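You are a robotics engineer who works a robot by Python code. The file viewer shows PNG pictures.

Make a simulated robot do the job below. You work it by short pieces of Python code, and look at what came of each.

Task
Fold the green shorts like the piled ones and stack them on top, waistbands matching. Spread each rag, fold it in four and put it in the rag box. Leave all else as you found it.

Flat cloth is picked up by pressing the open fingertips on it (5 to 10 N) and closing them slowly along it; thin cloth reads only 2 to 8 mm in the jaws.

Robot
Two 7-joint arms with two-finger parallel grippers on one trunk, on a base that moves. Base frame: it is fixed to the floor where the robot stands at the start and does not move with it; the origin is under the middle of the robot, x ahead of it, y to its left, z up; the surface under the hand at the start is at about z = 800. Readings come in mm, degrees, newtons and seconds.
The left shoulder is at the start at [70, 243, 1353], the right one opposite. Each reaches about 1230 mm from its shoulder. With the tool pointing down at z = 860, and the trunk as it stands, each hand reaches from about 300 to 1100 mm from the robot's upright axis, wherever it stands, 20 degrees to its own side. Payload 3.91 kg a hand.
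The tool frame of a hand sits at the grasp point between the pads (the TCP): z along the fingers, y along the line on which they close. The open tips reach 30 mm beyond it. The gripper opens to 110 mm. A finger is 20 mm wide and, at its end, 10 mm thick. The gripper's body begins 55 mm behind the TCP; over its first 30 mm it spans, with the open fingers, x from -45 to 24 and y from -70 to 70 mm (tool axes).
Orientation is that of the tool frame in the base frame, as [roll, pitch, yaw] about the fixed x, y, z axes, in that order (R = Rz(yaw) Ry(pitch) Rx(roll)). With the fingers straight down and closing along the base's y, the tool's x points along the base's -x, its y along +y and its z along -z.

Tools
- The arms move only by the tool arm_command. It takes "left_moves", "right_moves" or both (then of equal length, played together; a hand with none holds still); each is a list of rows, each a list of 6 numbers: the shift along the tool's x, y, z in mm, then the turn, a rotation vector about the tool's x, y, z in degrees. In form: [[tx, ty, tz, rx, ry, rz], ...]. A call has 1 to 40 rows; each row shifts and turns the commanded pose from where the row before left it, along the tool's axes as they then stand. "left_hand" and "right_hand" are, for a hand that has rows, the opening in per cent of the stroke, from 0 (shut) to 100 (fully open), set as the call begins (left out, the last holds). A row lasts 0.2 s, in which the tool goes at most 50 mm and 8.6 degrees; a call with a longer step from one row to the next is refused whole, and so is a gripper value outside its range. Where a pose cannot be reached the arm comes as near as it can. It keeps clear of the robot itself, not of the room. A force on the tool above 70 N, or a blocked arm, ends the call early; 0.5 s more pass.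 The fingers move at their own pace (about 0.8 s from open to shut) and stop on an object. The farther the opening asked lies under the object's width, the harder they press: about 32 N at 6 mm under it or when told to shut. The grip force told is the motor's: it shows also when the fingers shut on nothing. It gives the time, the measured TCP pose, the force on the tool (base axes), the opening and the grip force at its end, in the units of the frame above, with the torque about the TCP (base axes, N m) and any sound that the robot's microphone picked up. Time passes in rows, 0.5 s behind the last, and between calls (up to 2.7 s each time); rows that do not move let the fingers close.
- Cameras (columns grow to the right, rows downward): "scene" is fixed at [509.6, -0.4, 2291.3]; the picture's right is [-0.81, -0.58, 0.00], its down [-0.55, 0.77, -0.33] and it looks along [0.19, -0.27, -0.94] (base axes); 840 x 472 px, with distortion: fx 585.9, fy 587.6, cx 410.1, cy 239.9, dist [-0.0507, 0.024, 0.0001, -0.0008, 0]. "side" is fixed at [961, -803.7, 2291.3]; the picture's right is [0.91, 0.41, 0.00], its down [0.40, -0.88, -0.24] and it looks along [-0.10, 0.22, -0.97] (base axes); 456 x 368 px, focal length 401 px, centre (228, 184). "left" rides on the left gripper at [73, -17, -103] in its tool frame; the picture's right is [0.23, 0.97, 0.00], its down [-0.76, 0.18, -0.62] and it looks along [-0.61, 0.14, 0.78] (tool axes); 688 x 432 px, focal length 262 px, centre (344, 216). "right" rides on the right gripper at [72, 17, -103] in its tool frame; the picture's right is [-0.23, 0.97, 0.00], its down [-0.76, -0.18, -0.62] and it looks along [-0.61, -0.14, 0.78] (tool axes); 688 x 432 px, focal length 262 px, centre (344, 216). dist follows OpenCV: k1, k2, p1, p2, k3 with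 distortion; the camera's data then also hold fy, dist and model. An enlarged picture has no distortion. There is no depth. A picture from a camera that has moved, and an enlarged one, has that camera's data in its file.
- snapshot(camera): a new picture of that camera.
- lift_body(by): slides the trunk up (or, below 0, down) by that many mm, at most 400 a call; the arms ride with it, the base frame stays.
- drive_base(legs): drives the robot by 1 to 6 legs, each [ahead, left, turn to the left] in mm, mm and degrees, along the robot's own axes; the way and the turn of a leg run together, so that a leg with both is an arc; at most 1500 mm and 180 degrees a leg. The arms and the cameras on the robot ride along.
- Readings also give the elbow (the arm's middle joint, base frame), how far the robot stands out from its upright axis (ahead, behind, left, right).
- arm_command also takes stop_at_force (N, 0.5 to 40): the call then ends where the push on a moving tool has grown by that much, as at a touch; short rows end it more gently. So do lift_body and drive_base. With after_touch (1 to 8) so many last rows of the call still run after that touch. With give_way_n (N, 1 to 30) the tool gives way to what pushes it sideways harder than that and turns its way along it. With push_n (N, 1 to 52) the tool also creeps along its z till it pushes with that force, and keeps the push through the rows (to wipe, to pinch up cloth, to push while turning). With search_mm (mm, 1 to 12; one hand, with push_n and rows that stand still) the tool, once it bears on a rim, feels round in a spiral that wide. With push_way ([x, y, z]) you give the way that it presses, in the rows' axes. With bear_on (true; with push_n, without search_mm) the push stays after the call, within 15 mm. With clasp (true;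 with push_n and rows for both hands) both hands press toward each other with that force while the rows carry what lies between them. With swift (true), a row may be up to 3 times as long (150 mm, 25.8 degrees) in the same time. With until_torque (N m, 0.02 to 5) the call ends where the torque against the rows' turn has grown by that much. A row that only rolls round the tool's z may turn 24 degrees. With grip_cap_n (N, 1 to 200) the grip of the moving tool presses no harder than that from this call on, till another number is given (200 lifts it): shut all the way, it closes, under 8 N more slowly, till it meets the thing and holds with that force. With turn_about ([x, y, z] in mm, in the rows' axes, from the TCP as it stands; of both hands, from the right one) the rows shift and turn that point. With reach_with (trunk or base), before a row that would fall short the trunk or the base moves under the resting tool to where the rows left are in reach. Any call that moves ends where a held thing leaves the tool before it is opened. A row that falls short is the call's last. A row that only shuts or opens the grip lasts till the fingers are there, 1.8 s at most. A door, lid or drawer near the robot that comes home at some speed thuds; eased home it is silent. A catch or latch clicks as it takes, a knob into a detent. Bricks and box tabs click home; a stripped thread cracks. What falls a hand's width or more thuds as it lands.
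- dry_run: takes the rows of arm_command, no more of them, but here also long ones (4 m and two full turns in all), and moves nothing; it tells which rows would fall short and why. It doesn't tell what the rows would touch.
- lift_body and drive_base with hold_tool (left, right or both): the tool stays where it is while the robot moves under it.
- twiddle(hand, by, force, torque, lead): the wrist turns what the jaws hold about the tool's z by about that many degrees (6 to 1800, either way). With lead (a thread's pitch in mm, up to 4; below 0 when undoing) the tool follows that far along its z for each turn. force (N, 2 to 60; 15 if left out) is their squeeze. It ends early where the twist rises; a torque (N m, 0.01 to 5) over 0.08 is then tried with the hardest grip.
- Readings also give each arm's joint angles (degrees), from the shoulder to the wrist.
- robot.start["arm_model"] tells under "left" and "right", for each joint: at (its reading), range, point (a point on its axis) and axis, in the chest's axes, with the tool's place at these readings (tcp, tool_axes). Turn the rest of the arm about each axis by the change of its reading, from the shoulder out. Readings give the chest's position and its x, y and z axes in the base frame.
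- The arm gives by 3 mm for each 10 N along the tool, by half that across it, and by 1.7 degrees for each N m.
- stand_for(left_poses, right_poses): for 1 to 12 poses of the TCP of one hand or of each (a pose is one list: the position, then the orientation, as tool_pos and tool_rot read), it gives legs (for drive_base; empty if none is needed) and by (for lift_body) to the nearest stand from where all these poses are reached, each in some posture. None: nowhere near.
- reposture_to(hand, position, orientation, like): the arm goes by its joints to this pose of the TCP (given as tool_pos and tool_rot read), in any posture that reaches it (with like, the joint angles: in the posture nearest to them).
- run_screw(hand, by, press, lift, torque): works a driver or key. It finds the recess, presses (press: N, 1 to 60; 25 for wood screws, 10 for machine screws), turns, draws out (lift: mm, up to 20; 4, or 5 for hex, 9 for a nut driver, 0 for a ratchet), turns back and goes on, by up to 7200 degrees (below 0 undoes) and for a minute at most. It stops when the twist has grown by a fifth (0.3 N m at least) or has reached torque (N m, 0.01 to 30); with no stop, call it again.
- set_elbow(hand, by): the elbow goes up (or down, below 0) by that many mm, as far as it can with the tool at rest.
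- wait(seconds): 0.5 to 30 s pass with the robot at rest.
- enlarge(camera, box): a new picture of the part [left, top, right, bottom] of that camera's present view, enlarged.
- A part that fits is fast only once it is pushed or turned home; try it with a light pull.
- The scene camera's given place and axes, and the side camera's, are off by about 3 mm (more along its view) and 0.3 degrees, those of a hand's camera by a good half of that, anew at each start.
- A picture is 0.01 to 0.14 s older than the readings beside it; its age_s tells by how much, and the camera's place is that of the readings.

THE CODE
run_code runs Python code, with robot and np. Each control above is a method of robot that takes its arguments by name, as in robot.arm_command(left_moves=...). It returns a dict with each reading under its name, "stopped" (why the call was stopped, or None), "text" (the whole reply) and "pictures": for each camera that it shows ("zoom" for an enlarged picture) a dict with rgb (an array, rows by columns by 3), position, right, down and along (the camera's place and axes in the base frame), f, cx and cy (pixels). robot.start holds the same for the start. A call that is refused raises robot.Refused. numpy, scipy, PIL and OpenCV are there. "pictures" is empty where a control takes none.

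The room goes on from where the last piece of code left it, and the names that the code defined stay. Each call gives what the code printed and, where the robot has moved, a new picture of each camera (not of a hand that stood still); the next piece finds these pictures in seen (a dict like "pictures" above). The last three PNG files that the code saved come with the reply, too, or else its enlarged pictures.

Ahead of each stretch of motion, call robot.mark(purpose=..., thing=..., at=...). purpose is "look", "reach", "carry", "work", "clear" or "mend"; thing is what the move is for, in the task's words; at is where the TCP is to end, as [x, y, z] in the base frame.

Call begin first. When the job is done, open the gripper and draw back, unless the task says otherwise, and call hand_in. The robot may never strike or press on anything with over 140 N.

Request:
begin()

```text
The code runs in /workdir/runs/start0.
time: 0.0
left_tool_pos: [843.2, 202.2, 1029.8]
left_tool_rot: [179.9, -0.1, -180.0]
left_ft_force: [0.0, 0.0, 0.0]
left_torque: [0.0, 0.0, 0.0]
left_width: 110.1
left_grip_force: 0.1
left_joint angles: [62.6, 37.8, -63.5, 92.5, 68.5, -98.8, 47.9]
left_elbow: [475.0, 548.0, 1162.0]
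right_tool_pos: [650.3, -352.9, 1040.7]
right_tool_rot: [180.0, -0.1, 180.0]
right_ft_force: [0.0, 0.0, 0.0]
right_torque: [0.0, 0.0, 0.0]
right_width: 110.1
right_grip_force: 0.0
right_joint angles: [40.2, 58.8, -42.7, 119.3, -110.1, 102.5, -132.1]
right_elbow: [286.0, -692.0, 1140.0]
trunk travel left (down, up): [-798.0, 142.0]
robot x, y, heading: [-0.4, -0.2, -0.1]
stands out: [900.0, 270.0, 640.0, 790.0]
chest position: [12.5, -1.7, 1352.2]
chest axes: [[1.0, 0.0, -0.0092], [0.0, 1.0, 0.0012], [0.0092, -0.0012, 1.0]]
at 0 s; pictures: scene, right, left, side
```

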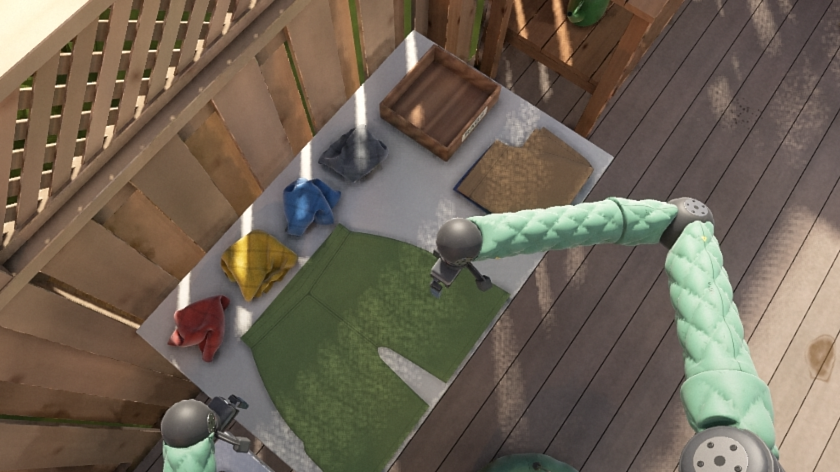

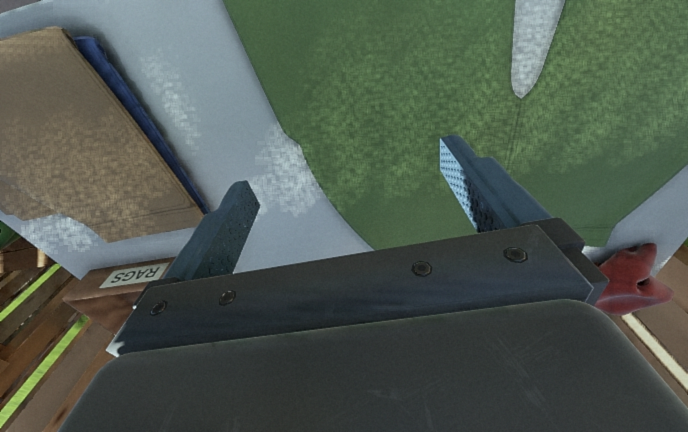

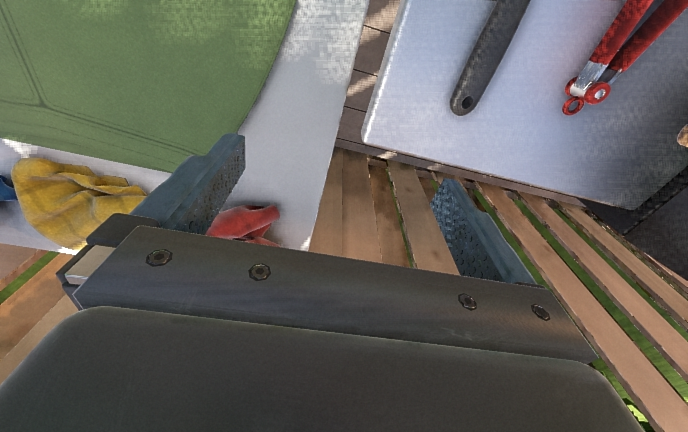

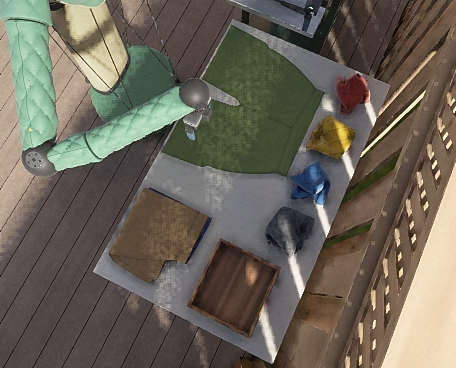

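```python
import numpy as np, cv2
from PIL import Image
print(robot.start.keys())
for k,v in robot.start['pictures'].items():
    print(k, {a:(b if a!='rgb' else b.shape) for a,b in v.items()})
print(robot.start['arm_model'])
r1=robot.enlarge(camera='scene', box=[440,110,620,230])
r2=robot.enlarge(camera='side', box=[90,170,230,300])
r3=robot.enlarge(camera='scene', box=[130,110,410,370])
print({a:(b if a!='rgb' else b.shape) for a,b in r1['pictures']['zoom'].items()})
print(r1['text'])
```

```text
dict_keys(['stopped', 'text', 'time', 'left_tool_pos', 'left_tool_rot', 'left_ft_force', 'left_torque', 'left_width', 'left_grip_force', 'left_joint angles', 'left_elbow', 'right_tool_pos', 'right_tool_rot', 'right_ft_force', 'right_torque', 'right_width', 'right_grip_force', 'right_joint angles', 'right_elbow', 'trunk travel left (down, up)', 'robot x, y, heading', 'stands out', 'chest position', 'chest axes', 'pictures', 'arm_model'])
scene {'position': array([ 5.0960e+02, -4.0000e-01,  2.2913e+03]), 'right': array([-0.8117, -0.584 ,  0.    ]), 'down': array([-0.5515,  0.7665, -0.3291]), 'along': array([ 0.1922, -0.2671, -0.9443]), 'f': 585.9, 'cx': 410.1, 'cy': 239.9, 'fy': 587.6, 'dist': array([-0.0507,  0.024 ,  0.0001, -0.0008,  0.    ]), 'model': 'radial', 'age_s': 0.045, 'rgb': (472, 840, 3)}
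right {'position': array([ 577.6, -336.5, 1144.2]), 'right': array([0.2285, 0.9736, 0.002 ]), 'down': array([ 0.7617, -0.18  ,  0.6224]), 'along': array([ 0.6063, -0.1408, -0.7827]), 'f': 261.7, 'cx': 344.0, 'cy': 216.0, 'age_s': 0.027, 'rgb': (432, 688, 3)}
left {'position': array([ 770.7,  185.3, 1133.1]), 'right': array([-0.2258,  0.9742,  0.0027]), 'down': array([0.7615, 0.1749, 0.6241]), 'along': array([ 0.6075,  0.143 , -0.7814]), 'f': 261.7, 'cx': 344.0, 'cy': 216.0, 'age_s': 0.051, 'rgb': (432, 688, 3)}
side {'position': array([ 961. , -803.7, 2291.3]), 'right': array([0.9103, 0.414 , 0.    ]), 'down': array([ 0.402 , -0.8838, -0.2394]), 'along': array([-0.0991,  0.2179, -0.9709]), 'f': 400.6, 'cx': 228.0, 'cy': 184.0, 'age_s': 0.021, 'rgb': (368, 456, 3)}
{'left': {'at': [62.63, 37.83, -63.55, 92.52, 68.47, -98.83, 47.92], 'range': [[-66.0, 170.0], [-23.0, 147.0], [-147.0, 147.0], [2.0, 144.0], [-164.0, 164.0], [-115.0, 115.0], [-172.0, 172.0]], 'point': [[57.5, 157.6, 1.1], [57.5, 244.2, 1.0], [171.9, 343.6, -57.0], [464.3, 549.4, -186.7], [596.9, 453.9, -173.2], [820.8, 205.0, -116.9], [821.7, 204.9, -171.9]], 'axis': [[0.0, -1.0, 0.0012], [0.4516, 0.0011, 0.8922], [-0.7047, -0.6129, 0.3574], [-0.1605, -0.3529, -0.9218], [-0.6595, 0.7332, -0.1659], [-0.742, -0.6703, -0.0123], [-0.0175, 0.0011, 0.9998]], 'slides': [False, False, False, False, False, False, False], 'tcp': [824.1, 204.8, -306.9], 'tool_axes': [[-0.9998, -0.0002, -0.0175], [-0.0002, 1.0, -0.0011], [0.0175, -0.0011, -0.9998]]}, 'right': {'at': [40.2, 58.79, -42.74, 119.27, -110.14, 102.46, -132.08], 'range': [[-66.0, 170.0], [-23.0, 147.0], [-147.0, 147.0], [2.0, 144.0], [-164.0, 164.0], [-115.0, 115.0], [-172.0, 172.0]], 'point': [[57.5, -154.2, 1.5], [57.5, -240.8, 1.6], [112.4, -379.7, -61.9], [275.1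, -690.6, -208.7], [406.9, -596.1, -184.7], [627.8, -349.9, -108.2], [628.7, -350.0, -163.2]], 'axis': [[0.0, -1.0, 0.0012], [-0.7578, -0.0008, -0.6525], [0.3381, -0.8558, -0.3915], [0.1043, -0.3794, 0.9193], [0.6507, 0.7251, 0.2254], [-0.7421, 0.6701, -0.0137], [0.0167, -0.0019, -0.9999]], 'slides': [False, False, False, False, False, False, False], 'tcp': [631.0, -350.3, -298.1], 'tool_axes': [[-0.9999, -0.0001, -0.0167], [-0.0001, 1.0, -0.0019], [0.0167, -0.0019, -0.9999]]}}
{'position': array([ 5.0960e+02, -4.0000e-01,  2.2913e+03]), 'right': array([-0.8117, -0.584 ,  0.    ]), 'down': array([-0.5515,  0.7665, -0.3291]), 'along': array([ 0.1922, -0.2671, -0.9443]), 'f': 2300.5, 'cx': -54.8, 'cy': 513.2, 'age_s': 0.045, 'rgb': (475, 840, 3)}
3.93 times; it has an f, cx and cy of its own
at 0 s; pictures: 002_zoom.png, 003_zoom.png, 004_zoom.png
```

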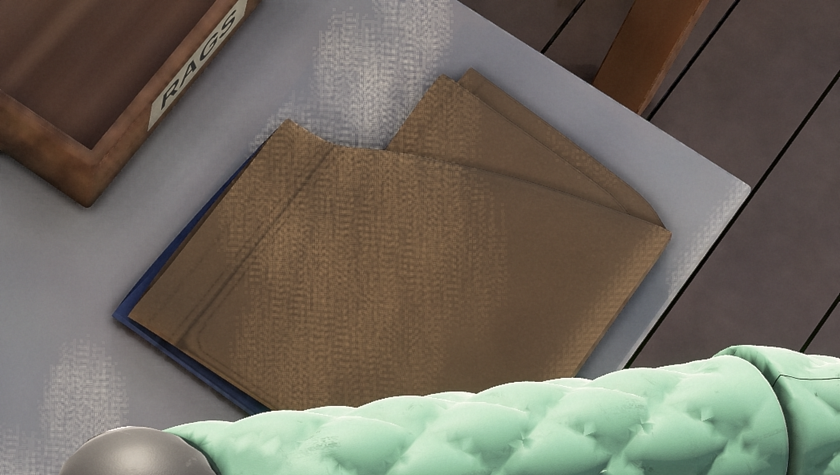

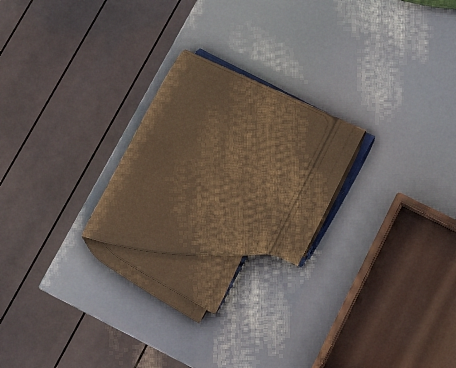

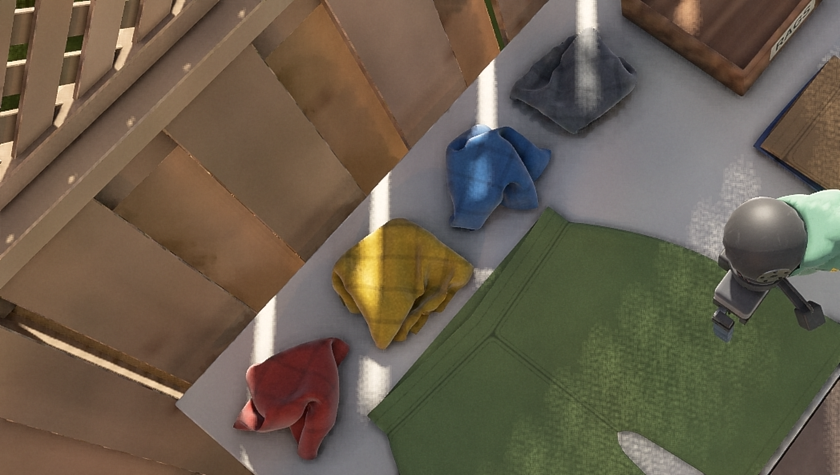

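```python
from PIL import ImageDraw
from scipy.spatial.transform import Rotation as Rot
def proj(c,P):
    P=np.asarray(P,float); d=P-c['position']
    z=d@c['along']; x=(d@c['right'])/z; y=(d@c['down'])/z
    if 'dist' in c:
        k1,k2,p1,p2,k3=c['dist']; r2=x*x+y*y; rad=1+k1*r2+k2*r2*r2+k3*r2**3
        x,y=x*rad+2*p1*x*y+p2*(r2+2*x*x), y*rad+p1*(r2+2*y*y)+2*p2*x*y
    u=c['f']*x+c['cx']; v=c.get('fy',c['f'])*y+c['cy']
    return np.stack([u,v],-1), z
def ray(c,u,v):
    x=(u-c['cx'])/c['f']; y=(v-c['cy'])/c.get('fy',c['f'])
    if 'dist' in c:
        K=np.array([[c['f'],0,c['cx']],[0,c.get('fy',c['f']),c['cy']],[0,0,1]])
        x,y=cv2.undistortPoints(np.array([[[u,v]]],float),K,np.array(c['dist']))[0,0]
    d=c['along']+x*c['right']+y*c['down']; return d/np.linalg.norm(d)
def unproj(c,u,v,z=800):
    d=ray(c,u,v); t=(z-c['position'][2])/d[2]; return c['position']+t*d
def tri(c1,p1,c2,p2):
    d1=ray(c1,*p1); d2=ray(c2,*p2)
    t=np.linalg.lstsq(np.stack([d1,-d2],1),c2['position']-c1['position'],rcond=None)[0]
    a=c1['position']+t[0]*d1; b=c2['position']+t[1]*d2
    return (a+b)/2, np.linalg.norm(a-b)
def ortho_raw(c,x0,x1,y0,y1,z=800,s=1.0):
    # picture: up = +x, left = +y
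    xs=np.arange(x1,x0,-1/s); ys=np.arange(y1,y0,-1/s)
    X,Y=np.meshgrid(xs,ys,indexing='ij')
    P=np.stack([X,Y,np.full_like(X,z)],-1)
    uv,zz=proj(c,P)
    im=cv2.remap(c['rgb'],uv[...,0].astype('f4')-0.5,uv[...,1].astype('f4')-0.5,cv2.INTER_CUBIC)
    ok=(zz>0)&(uv[...,0]>1)&(uv[...,1]>1)&(uv[...,0]<c['rgb'].shape[1]-1)&(uv[...,1]<c['rgb'].shape[0]-1)
    im[~ok]=0
    return im,ok
def grid(im,x0,x1,y0,y1,s,step=50,pts=()):
    I=Image.fromarray(im).convert('RGBA'); o=Image.new('RGBA',I.size,(0,0,0,0)); d=ImageDraw.Draw(o)
    for x in range(int(np.ceil(x0/step))*step,int(x1)+1,step):
        r=(x1-x)*s; d.line([(0,r),(I.size[0],r)],fill=(255,255,255,70 if x%100 else 110)); d.text((2,r+1),str(x),fill=(255,255,0,255))
    for y in range(int(np.ceil(y0/step))*step,int(y1)+1,step):
        q=(y1-y)*s; d.line([(q,0),(q,I.size[1])],fill=(255,255,255,70 if y%100 else 110)); d.text((q+2,2),str(y),fill=(0,255,255,255))
    for p in pts:
        q=(y1-p[1])*s; r=(x1-p[0])*s; d.ellipse([q-3,r-3,q+3,r+3],outline=(255,0,255,255),width=2)
    return Image.alpha_composite(I,o).convert('RGB')
def zoomed(cam,x0,x1,y0,y1,z=800,s=1.0,tile=300):
    c=robot.start['pictures'][cam]
    xs=np.arange(x1,x0,-1/s); ys=np.arange(y1,y0,-1/s)
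    out=np.zeros((len(xs),len(ys),3),'u1')
    nx=int(np.ceil((x1-x0)/tile)); ny=int(np.ceil((y1-y0)/tile))
    H,W=c['rgb'].shape[:2]
    for i in range(nx):
        for j in range(ny):
            a0=x0+(x1-x0)*i/nx;a1=x0+(x1-x0)*(i+1)/nx;b0=y0+(y1-y0)*j/ny;b1=y0+(y1-y0)*(j+1)/ny
            uv,_=proj(c,[[a0,b0,z],[a0,b1,z],[a1,b0,z],[a1,b1,z]])
            l,t=np.maximum(uv.min(0)-3,0); r,b=np.minimum(uv.max(0)+3,[W,H])
            if r-l<8 or b-t<8: continue
            zc=robot.enlarge(camera=cam,box=[int(l),int(t),int(r),int(b)])['pictures']['zoom']
            im,ok=ortho_raw(zc,x0,x1,y0,y1,z,s)
            m=((xs>=a0-1)&(xs<=a1+1))[:,None]&((ys>=b0-1)&(ys<=b1+1))[None,:]&ok
            out[m]=im[m]
    return out
def top(cam,x0,x1,y0,y1,z=800,s=1.0,name=None,step=50,pts=(),tile=300,gain=1.0):
    im=zoomed(cam,x0,x1,y0,y1,z,s,tile)
    im2=np.clip(im.astype(float)*gain,0,255).astype('u1')
    grid(im2,x0,x1,y0,y1,s,step,pts).save(name or f'top_{cam}.png'); return im
S=robot.start['pictures']
for a,b in [((415,31),(274,363)),((613,158),(94,270)),((137,332),(389,85))]:
    print(tri(S['scene'],a,S['side'],b))
A0=top('scene',380,1260,-1050,250,s=1.0,tile=450)
B0=top('side',380,1260,-1050,250,s=1.0,tile=450)
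```

```text
(array([1210.92107091, -987.53940206,  792.54201109]), np.float64(16.560291746794856))
(array([ 489.97833162, -968.10807212,  785.14311415]), np.float64(7.642496379557743))
(array([1240.21312769,  192.49056407,  788.59444627]), np.float64(7.6911194748842515))
at 0 s; pictures: top_scene.png, top_side.png
```

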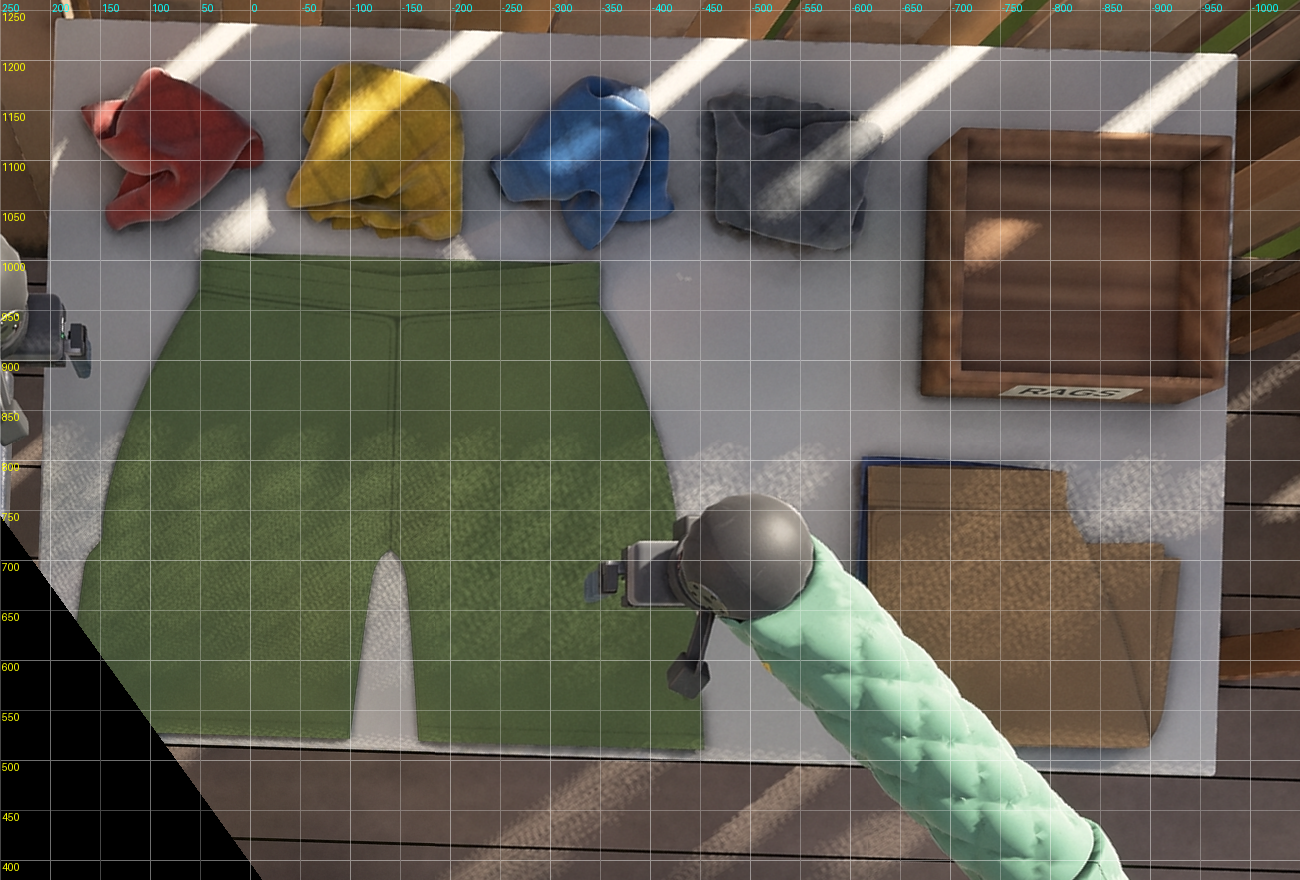

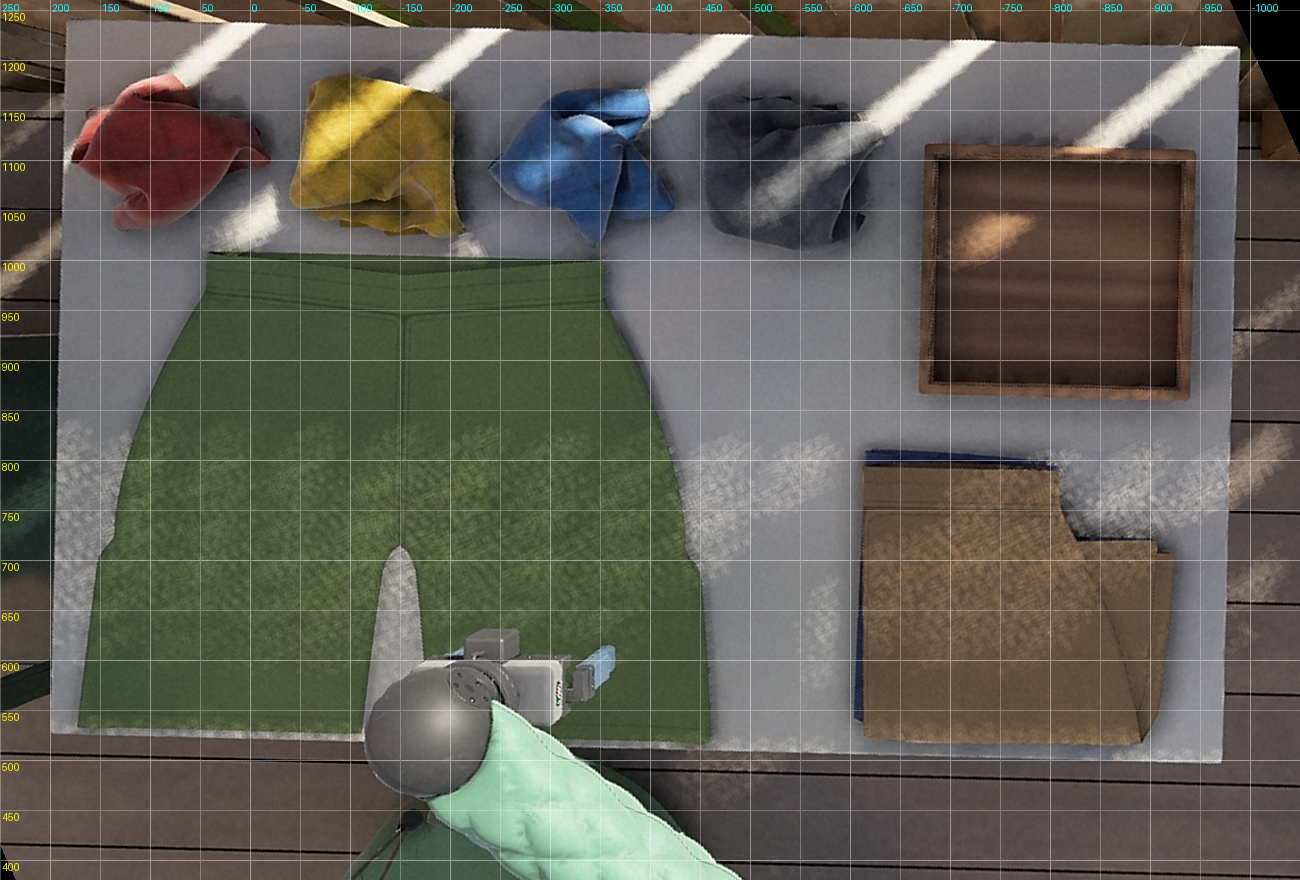

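```python
a=top('side',480,840,-980,-570,z=815,s=2.5,tile=220,name='p_side.png',gain=1.4)
a=top('scene',480,840,-980,-570,z=815,s=2.5,tile=220,name='p_scene.png',gain=1.4)
r=robot.enlarge(camera='right',box=[0,10,260,260])
Image.fromarray(r['pictures']['zoom']['rgb']).save('r.png')
```

```text
at 0 s; pictures: p_side.png, p_scene.png, r.png
```

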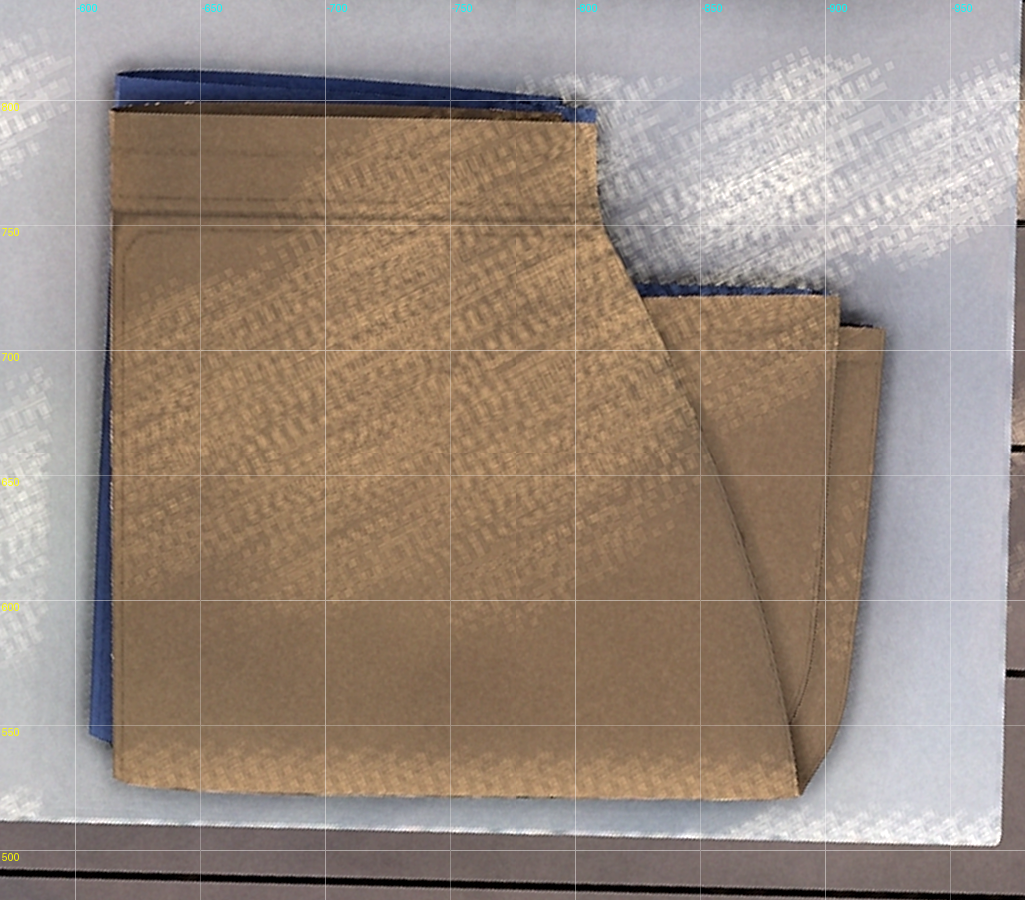

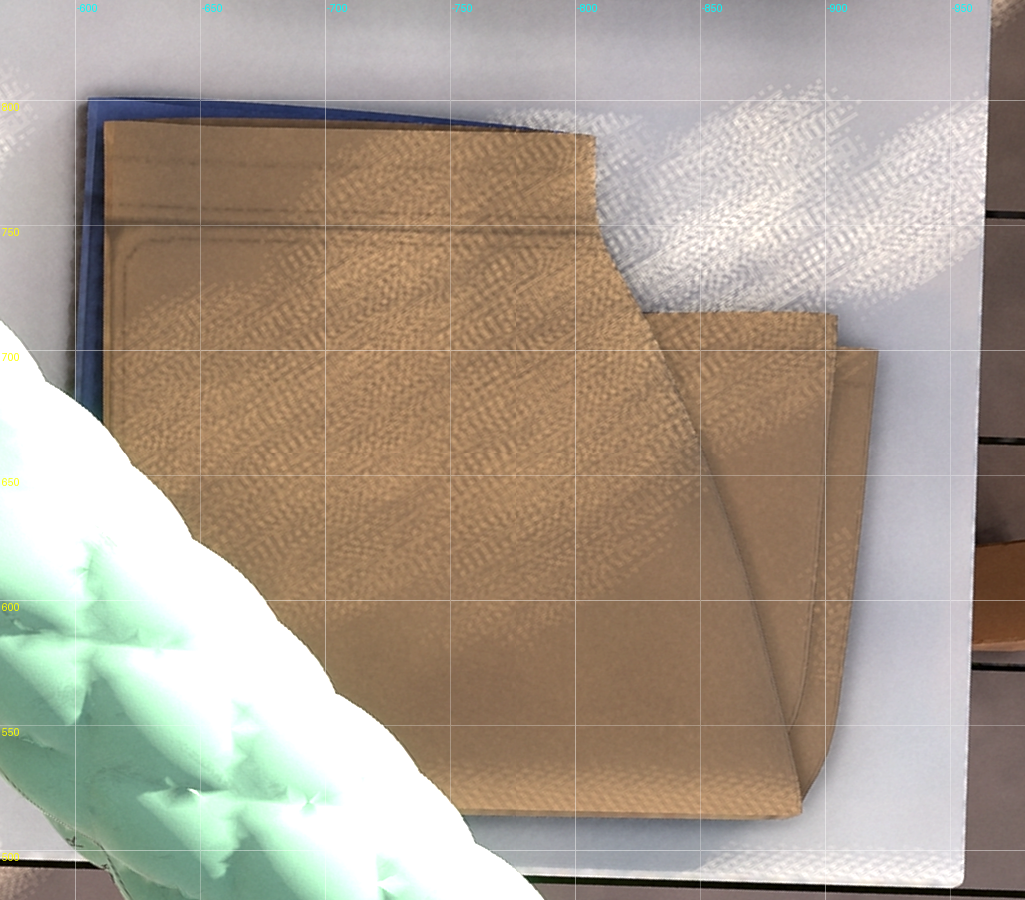

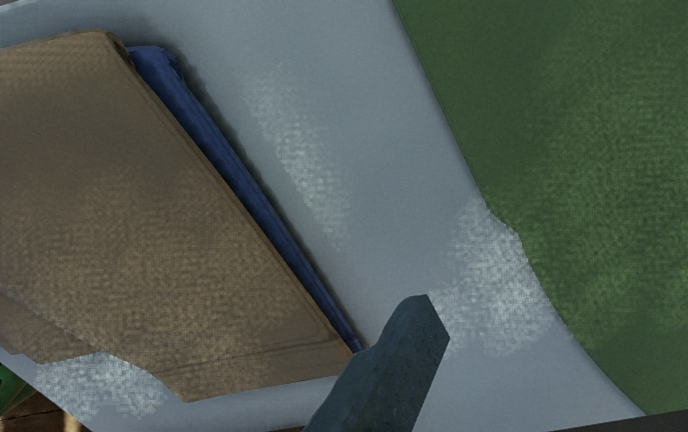

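```python
a=top('scene',930,1240,-230,210,z=810,s=3,tile=220,name='q1.png',gain=1.4)
a=top('scene',930,1240,-660,-220,z=810,s=3,tile=220,name='q2.png',gain=1.6)
r=robot.enlarge(camera='left',box=[0,0,380,260])
Image.fromarray(r['pictures']['zoom']['rgb']).save('l.png')
```

```text
at 0 s; pictures: q1.png, q2.png, l.png
```

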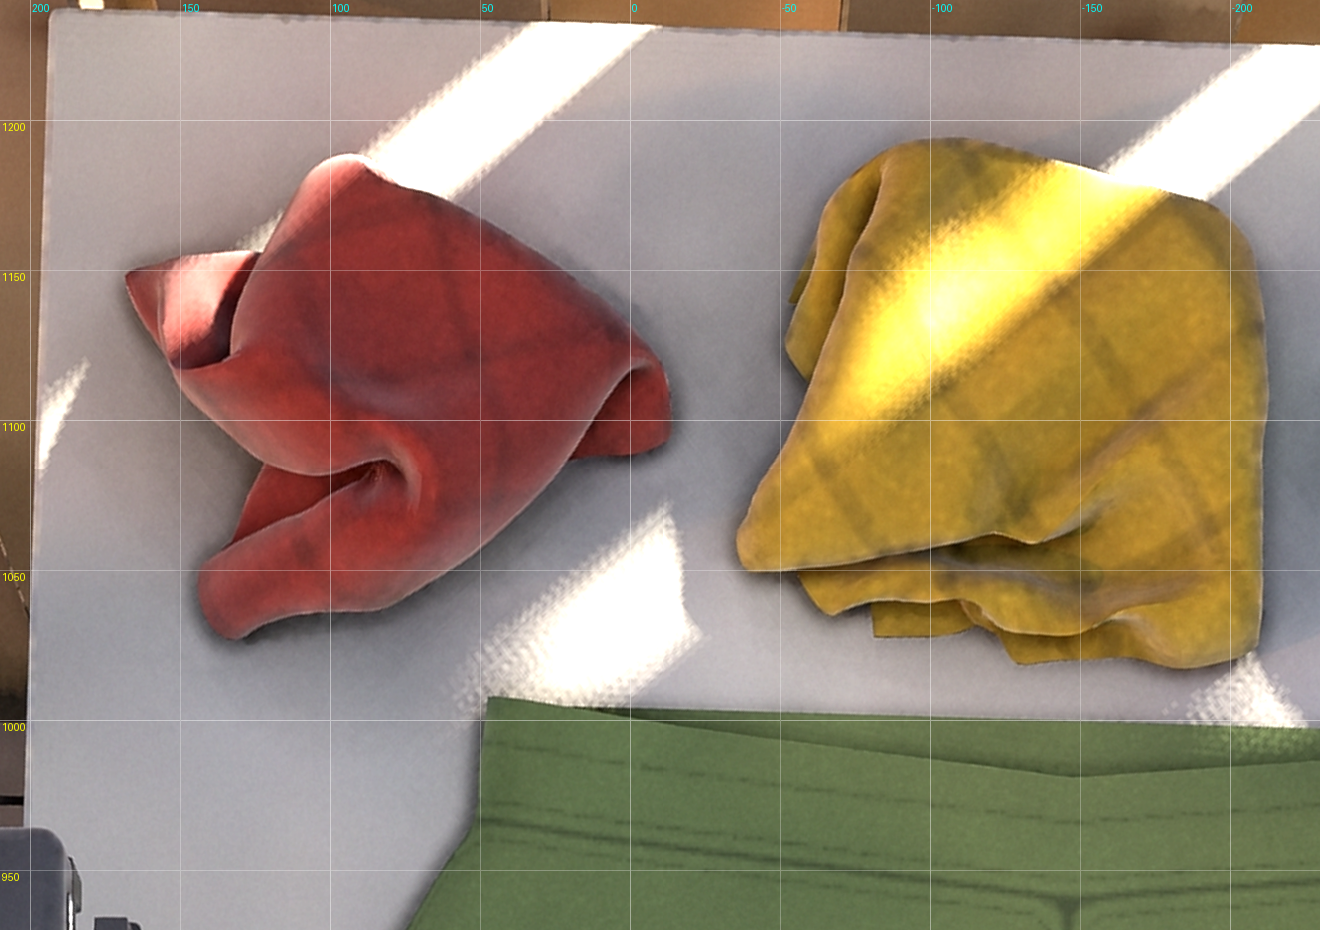

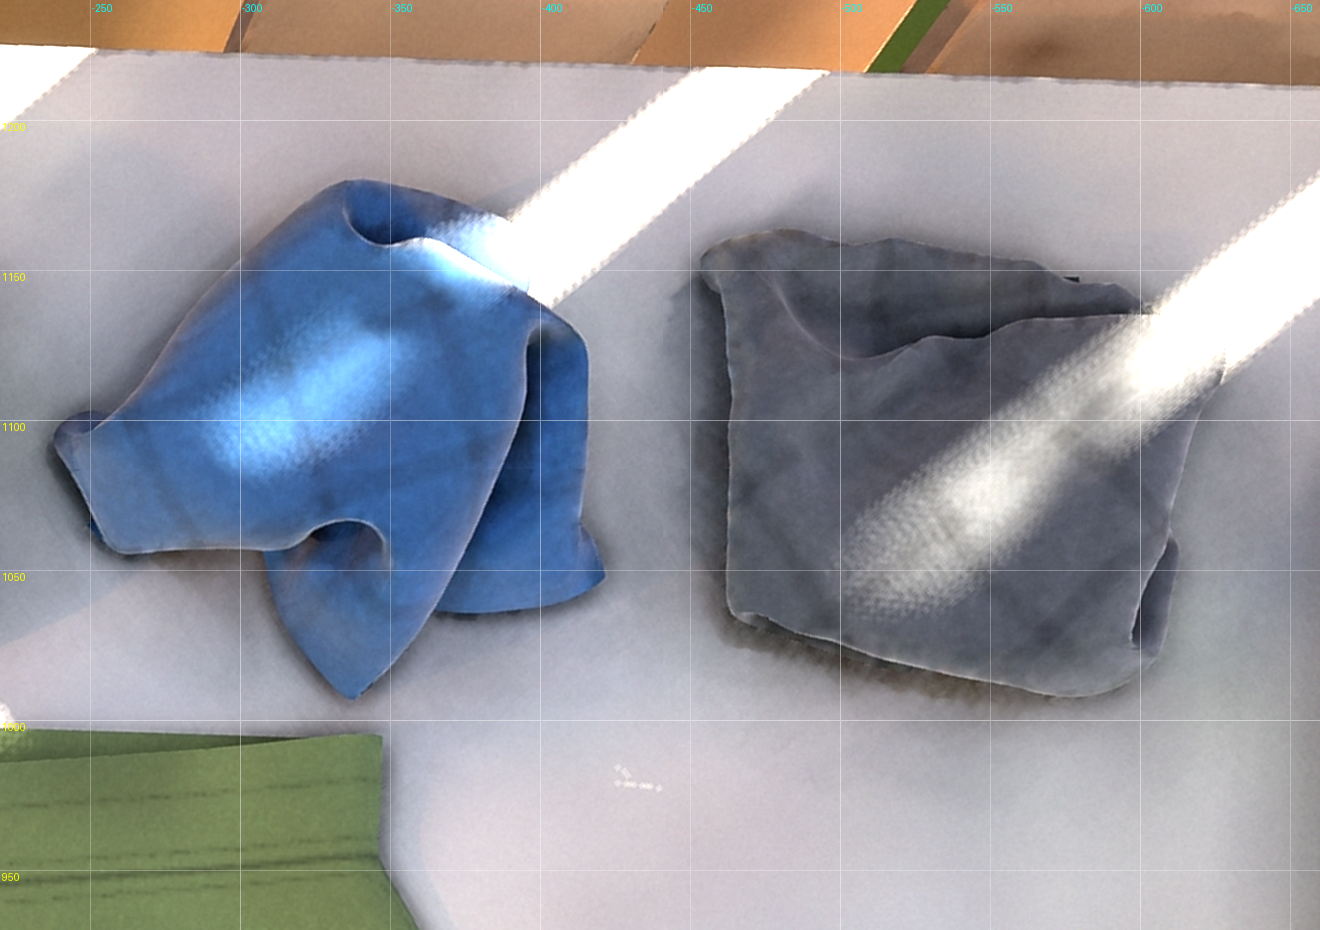

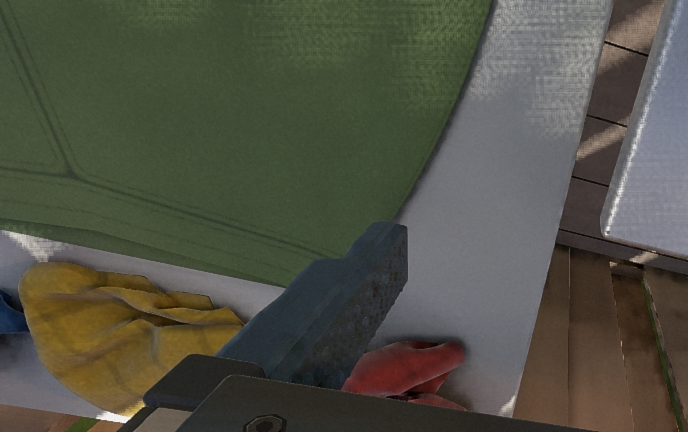

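```python
r1=robot.enlarge(camera='side', box=[215,0,345,80]); z1=r1['pictures']['zoom']
r2=robot.enlarge(camera='scene', box=[170,380,340,472]); z2=r2['pictures']['zoom']
r3=robot.enlarge(camera='left', box=[300,0,600,200]); z3=r3['pictures']['zoom']
```

```text
at 0 s; pictures: 035_zoom.png, 036_zoom.png, 037_zoom.png
```

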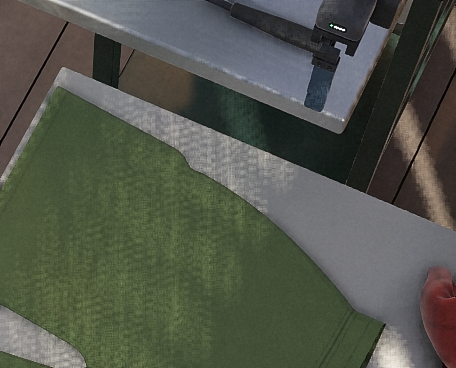

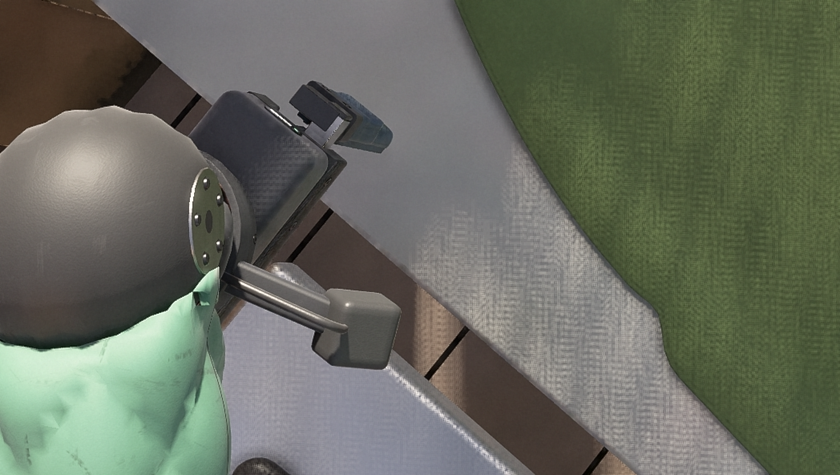

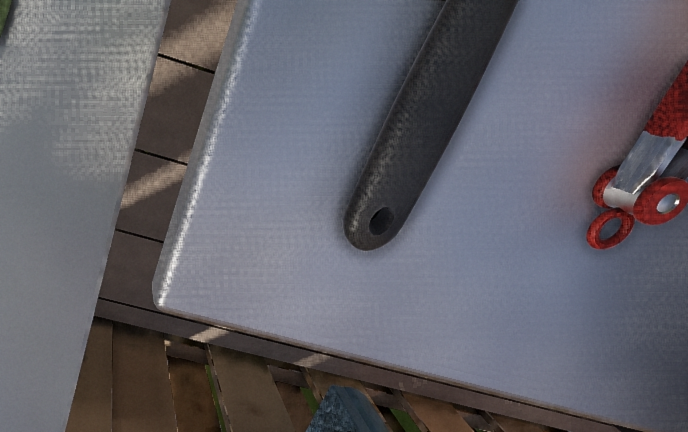

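```python
print(tri(z1,(344,122),z3,(161,304)), tri(z2,(283,266),z3,(161,304)), tri(z1,(344,122),z2,(283,266)))
# table / cloth height from left cam + fixed cams : waistband centre seam junction
L=S['left']; Rc=S['right']
pj_scene=proj(S['scene'],[943,-147,800])[0]; pj_side=proj(S['side'],[945,-153,800])[0]
print(tri(L,(42,104),S['scene'],pj_scene), tri(L,(42,104),S['side'],pj_side))
pj_scene=proj(S['scene'],[709,-139,800])[0]; pj_side=proj(S['side'],[713,-149,800])[0]
print(tri(Rc,(521,98),S['scene'],pj_scene), tri(Rc,(521,98),S['side'],pj_side))

from scipy.spatial.transform import Slerp
from scipy.interpolate import PchipInterpolator, CubicSpline
RD=np.diag([-1.,1,-1])
def Rz(a): return Rot.from_euler('z',a,degrees=True).as_matrix()
def ori(yaw=0,tilt=0,side=0):
    # yaw about base z; tilt>0 leans the body away from its camera side (camera goes up); side: about tool x
    return Rz(yaw)@RD@Rot.from_euler('y',tilt,degrees=True).as_matrix()@Rot.from_euler('x',side,degrees=True).as_matrix()
def rpy(R): return Rot.from_matrix(R).as_euler('xyz',degrees=True)
def mat(r): return Rot.from_euler('xyz',r,degrees=True).as_matrix()
def tcp(tip,R): return np.array(tip,float)-30*R[:,2]
def pose(tip,R): return [*tcp(tip,R),*rpy(R)]
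print(ori(-90,50).round(2))
for tl in [(0,50),(-20,50)]:
    lp=[pose([970,33,795],ori(-90,tl[0])),pose([970,-146,960],ori(-90,20)),pose([970,-325,800],ori(-90,tl[1]))]
    rp=[pose([575,152,795],ori(-90,tl[0])),pose([575,-146,1050],ori(-90,20)),pose([575,-445,800],ori(-90,tl[1]))]
    print(robot.stand_for(left_poses=lp,right_poses=rp))
```

```text
(array([873.40190195, 232.01421282, 857.83653126]), np.float64(7.776290734375974)) (array([863.45224147, 226.97739713, 892.6178914 ]), np.float64(2.7221650024634534)) (array([871.6708703 , 230.85230243, 856.01220824]), np.float64(2.6008697618480423))
(array([ 941.75643922, -146.82489463,  802.38687243]), np.float64(1.0353577382255024)) (array([ 944.47224409, -151.98421102,  797.12863707]), np.float64(1.1143923924321262))
(array([ 711.64136856, -140.12380389,  797.12934193]), np.float64(4.833974771511853)) (array([ 712.43515375, -146.47394247,  801.37603157]), np.float64(5.864494453401625))
[[-0.    1.   -0.  ]
 [ 0.64  0.    0.77]
 [ 0.77  0.   -0.64]]
{'stopped': None, 'text': 'legs: [[225.0, -150.0, 0.0], [0.0, 0.0, -15.0]]\nby: 0.0', 'legs': [[225.0, -150.0, 0.0], [0.0, 0.0, -15.0]], 'by': 0.0, 'pictures': {}}
{'stopped': None, 'text': 'legs: [[150.0, -150.0, 0.0]]\nby: -200.0', 'legs': [[150.0, -150.0, 0.0]], 'by': -200.0, 'pictures': {}}
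at 0 s; pictures: scene, side
```

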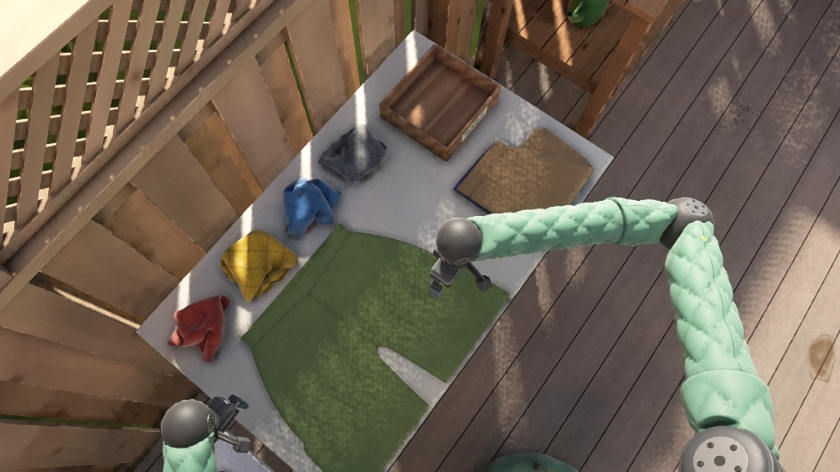

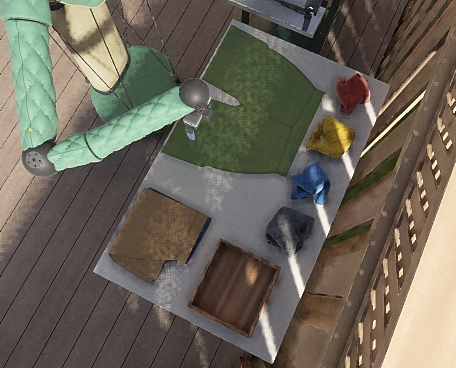

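```python
from scipy.optimize import least_squares
AM=robot.start['arm_model']
def fk(h,q):
    m=AM[h]; R=np.eye(3); t=np.zeros(3); pts=[]
    for i in range(7):
        p=np.array(m['point'][i]); a=np.array(m['axis'][i]); a=a/np.linalg.norm(a)
        pts.append(R@p+t)
        Ri=Rot.from_rotvec(a*np.radians(q[i]-m['at'][i])).as_matrix()
        t=R@(p-Ri@p)+t; R=R@Ri
    return R@np.array(m['tcp'])+t, R@np.array(m['tool_axes']).T, np.array(pts)
def chest(bx,by,hd,dz=0):
    C=Rz(hd)@np.array(robot.start['chest axes']).T
    return np.array([bx,by,0])+Rz(hd)@np.array([12.5,-1.7,0])+[0,0,1352.2+dz], C
def ik(h,P,R,q0,st):
    c,C=chest(*st); Pl=C.T@(P-c); Rl=C.T@R
    rg=np.array(AM[h]['range']); q0=np.clip(q0,rg[:,0]+2.1,rg[:,1]-2.1); mid=rg.mean(1); hw=(rg[:,1]-rg[:,0])/2
    def f(q):
        p,r,_=fk(h,q)
        return np.r_[p-Pl, 300*Rot.from_matrix(Rl.T@r).as_rotvec(), 0.01*(q-q0), 0.5*((q-mid)/hw)**5]
    s=least_squares(f,q0,bounds=(rg[:,0]+2,rg[:,1]-2),max_nfev=40)
    e=f(s.x); pts=fk(h,s.x)[2]@C.T+c
    return s.x, np.linalg.norm(e[:3]), np.degrees(np.linalg.norm(e[3:6])/300), pts
def follow(h,wps,st,q0,verbose=True):
    q=np.array(q0,float)
    for tip,R in wps:
        q,e,er,pts=ik(h,tcp(tip,R),R,q,st)
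        if verbose: print(h,np.round(tip),'q',q.round(0),'err %.1f %.1f'%(e,er),'elb',pts[3].round(0))
    return q
for st in [(170,-200,0,0),(170,-200,0,-120),(170,-200,-15,-80)]:
    print(st)
    follow('left',[([980,20,900],ori(-45,0)),([970,33,795],ori(-90,0)),([970,-146,960],ori(-90,25)),([970,-325,800],ori(-90,50))],st,robot.start['left_joint angles'])
    follow('right',[([700,-200,950],ori(-45,0)),([575,152,795],ori(-90,0)),([575,-146,1050],ori(-90,25)),([575,-445,800],ori(-90,50))],st,robot.start['right_joint angles'])
```

```text
(170, -200, 0, 0)
left [980  20 900] q [ 61.  41. -73.  92.  68. -88.   3.] err 0.0 0.0 elb [ 623.  369. 1152.]
left [970  33 795] q [ 59.  41. -81.  87.  67. -78. -43.] err 0.0 0.0 elb [ 616.  366. 1135.]
left [ 970 -146  960] q [  80.   21.  -96.   87.   71. -103.  -23.] err 0.0 0.0 elb [ 750.  200. 1256.]
left [ 970 -325  800] q [  70.  -14. -113.   43.   66. -108.  -27.] err 0.0 0.0 elb [ 721. -120. 1163.]
right [ 700 -200  950] q [  48.   29.  -68.  124. -122.  108.  -52.] err 0.0 0.0 elb [ 612. -673. 1033.]
right [575 152 795] q [  41.   -7.  -87.   94. -139.  100.    5.] err 0.0 0.0 elb [ 591. -344.  952.]
right [ 575 -146 1050] q [  57.   34.  -75.  142. -115.   84.   11.] err 3.9 0.4 elb [ 639. -712. 1103.]
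right [ 575 -445  800] q [ 20.  75. -69. 124. -75.  30. -77.] err 0.0 0.0 elb [ 313. -956. 1195.]
(170, -200, 0, -120)
left [980  20 900] q [ 68.  43. -71.  96.  74. -95.   6.] err 0.0 0.0 elb [ 636.  382. 1086.]
left [970  33 795] q [ 66.  44. -79.  94.  72. -85. -40.] err 0.0 0.0 elb [ 623.  390. 1070.]
left [ 970 -146  960] q [  90.   22.  -98.   90.   81. -105.  -22.] err 0.0 0.0 elb [ 756.  208. 1231.]
left [ 970 -325  800] q [  83.  -11. -119.   57.   81. -110.  -22.] err 0.0 0.0 elb [ 759.  -93. 1156.]
right [ 700 -200  950] q [  63.   30.  -71.  128. -105.  108.  -43.] err 0.0 0.0 elb [ 682. -679. 1026.]
right [575 152 795] q [  57.   -8.  -90.  101. -122.  101.   16.] err 0.0 0.0 elb [ 684. -331.  943.]
right [ 575 -146 1050] q [ 85.  34. -83. 142. -95.  73.  18.] err 13.1 1.6 elb [ 708. -713. 1198.]
right [ 575 -445  800] q [ 55.  83. -96. 134. -71.  30. -70.] err 0.0 0.0 elb [ 318. -976. 1173.]
(170, -200, -15, -80)
left [980  20 900] q [ 56.  62. -62. 104.  74. -90.   8.] err 0.0 0.0 elb [ 654.  400. 1127.]
left [970  33 795] q [ 52.  62. -70. 101.  71. -80. -37.] err 0.0 0.0 elb [ 645.  402. 1110.]
left [ 970 -146  960] q [  82.   42.  -92.  100.   76. -108.  -17.] err 0.0 0.0 elb [ 796.  227. 1215.]
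left [ 970 -325  800] q [  82.    8. -116.   68.   81. -110.  -13.] err 0.0 0.0 elb [ 826.  -76. 1178.]
right [ 700 -200  950] q [  65.   15.  -79.  119. -110.  105.  -51.] err 0.0 0.0 elb [ 615. -679. 1053.]
right [575 152 795] q [  50.  -19.  -96.   93. -127.  100.    6.] err 0.0 0.0 elb [ 599. -344.  953.]
right [ 575 -146 1050] q [  61.   16.  -70.  137. -106.   93.    7.] err 0.0 0.0 elb [ 597. -686. 1025.]
right [ 575 -445  800] q [ 21.  59. -53. 125. -86.  57. -64.] err 0.0 0.0 elb [ 183. -920.  999.]
at 0 s; pictures: none, as the robot has not moved
```

```python
for st in [(120,-190,0,0),(130,-170,0,0)]:
    print(st)
    follow('left',[([980,20,900],ori(-45,0)),([970,33,795],ori(-90,0)),([970,-146,960],ori(-90,20)),([970,-325,800],ori(-90,42))],st,robot.start['left_joint angles'])
    follow('right',[([700,-200,950],ori(-45,0)),([575,152,795],ori(-90,0)),([575,-146,1030],ori(-90,20)),([575,-445,800],ori(-90,42))],st,robot.start['right_joint angles'])
def green_mask(im):
    f=cv2.GaussianBlur(im,(0,0),1).astype(float); return (f[...,1]-f[...,2]>0.16*f[...,1])&(f[...,1]>f[...,0]*1.03)
for nm,I in (('scene',A0),('side',B0)):
    m=green_mask(I); print(nm)
    for x in (1000,990,970,950,900,850,800,750,720,690,650,600,575,550,535):
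        row=m[1260-x]; e=np.flatnonzero(np.diff(row.astype(int))); print(x,[250-i-0.5 for i in e if -500<250-i<200])
```

```text
(120, -190, 0, 0)
left [980  20 900] q [ 63.  36. -73.  84.  68. -88.  -0.] err 0.0 0.0 elb [ 601.  345. 1153.]
left [970  33 795] q [ 61.  36. -80.  79.  68. -78. -47.] err 0.0 0.0 elb [ 593.  341. 1133.]
left [ 970 -146  960] q [  77.   19.  -90.   80.   69. -101.  -29.] err 0.0 0.0 elb [ 699.  195. 1232.]
left [ 970 -325  800] q [  68.  -16. -104.   33.   60. -103.  -35.] err 0.0 0.0 elb [ 661. -127. 1152.]
right [ 700 -200  950] q [  49.   29.  -66.  119. -121.  107.  -57.] err 0.0 0.0 elb [ 568. -665. 1042.]
right [575 152 795] q [  42.   -5.  -84.   92. -138.   99.    0.] err 0.0 0.0 elb [ 553. -345.  960.]
right [ 575 -146 1030] q [  49.   31.  -66.  137. -116.   94.    2.] err 0.0 0.0 elb [ 562. -686. 1050.]
right [ 575 -445  800] q [ 11.  70. -51. 122. -91.  44. -62.] err 0.0 0.0 elb [ 254. -930. 1147.]
(130, -170, 0, 0)
left [980  20 900] q [ 63.  36. -73.  85.  68. -88.   2.] err 0.0 0.0 elb [ 613.  359. 1151.]
left [970  33 795] q [ 61.  35. -81.  81.  68. -78. -44.] err 0.0 0.0 elb [ 606.  356. 1132.]
left [ 970 -146  960] q [  78.   18.  -93.   80.   71. -100.  -27.] err 0.0 0.0 elb [ 715.  202. 1246.]
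left [ 970 -325  800] q [  68.  -18. -106.   32.   62. -102.  -35.] err 0.0 0.0 elb [ 664. -125. 1155.]
right [ 700 -200  950] q [  48.   31.  -65.  122. -121.  107.  -57.] err 0.0 0.0 elb [ 566. -665. 1042.]
right [575 152 795] q [  41.   -3.  -84.   95. -138.  100.    1.] err 0.0 0.0 elb [ 559. -344.  952.]
right [ 575 -146 1030] q [  48.   34.  -65.  139. -116.   93.    2.] err 0.0 0.0 elb [ 559. -686. 1052.]
right [ 575 -445  800] q [  8.  72. -49. 122. -88.  43. -65.] err 0.0 0.0 elb [ 252. -918. 1164.]
scene
1000 [np.float64(48.5), np.float64(-216.5), np.float64(-222.5), np.float64(-226.5)]
990 [np.float64(50.5), np.float64(-348.5)]
970 [np.float64(51.5), np.float64(-347.5)]
950 [np.float64(64.5), np.float64(-350.5)]
900 [np.float64(92.5), np.float64(-376.5)]
850 [np.float64(116.5), np.float64(-397.5)]
800 [np.float64(134.5), np.float64(-414.5)]
750 [np.float64(145.5), np.float64(-424.5)]
720 [np.float64(150.5), np.float64(-390.5), np.float64(-416.5), np.float64(-417.5)]
690 [np.float64(166.5), np.float64(-124.5), np.float64(-154.5), np.float64(-344.5)]
650 [np.float64(171.5), np.float64(-116.5), np.float64(-158.5), np.float64(-444.5)]
600 [np.float64(147.5), np.float64(-109.5), np.float64(-162.5), np.float64(-425.5)]
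575 [np.float64(129.5), np.float64(-106.5), np.float64(-164.5), np.float64(-417.5)]
550 [np.float64(111.5), np.float64(-102.5), np.float64(-166.5), np.float64(-451.5)]
535 [np.float64(101.5), np.float64(-101.5), np.float64(-167.5), np.float64(-452.5)]
side
1000 [np.float64(42.5), np.float64(-301.5), np.float64(-306.5), np.float64(-311.5), np.float64(-317.5), np.float64(-324.5)]
990 [np.float64(42.5), np.float64(-352.5)]
970 [np.float64(44.5), np.float64(-352.5)]
950 [np.float64(55.5), np.float64(-357.5)]
900 [np.float64(83.5), np.float64(-383.5)]
850 [np.float64(105.5), np.float64(-404.5)]
800 [np.float64(123.5), np.float64(-420.5)]
750 [np.float64(134.5), np.float64(-431.5)]
720 [np.float64(138.5), np.float64(-434.5)]
690 [np.float64(153.5), np.float64(-132.5), np.float64(-165.5), np.float64(-448.5)]
650 [np.float64(158.5), np.float64(-126.5), np.float64(-169.5), np.float64(-452.5)]
600 [np.float64(164.5), np.float64(-119.5), np.float64(-319.5), np.float64(-331.5), np.float64(-365.5), np.float64(-456.5)]
575 [np.float64(167.5), np.float64(-116.5), np.float64(-351.5), np.float64(-457.5)]
550 [np.float64(170.5), np.float64(-113.5), np.float64(-319.5), np.float64(-458.5)]
535 [np.float64(171.5), np.float64(-111.5), np.float64(-301.5), np.float64(-459.5)]
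at 0 s; pictures: none, as the robot has not moved
```

```python
im,_=ortho_raw(S['left'],650,1250,-300,260,799,1.6); grid(im,650,1250,-300,260,1.6).save('ol.png')
im,_=ortho_raw(S['right'],480,1000,-900,50,799,1.3); grid(im,480,1000,-900,50,1.3).save('or.png')
```

```text
at 0 s; pictures: ol.png, or.png
```

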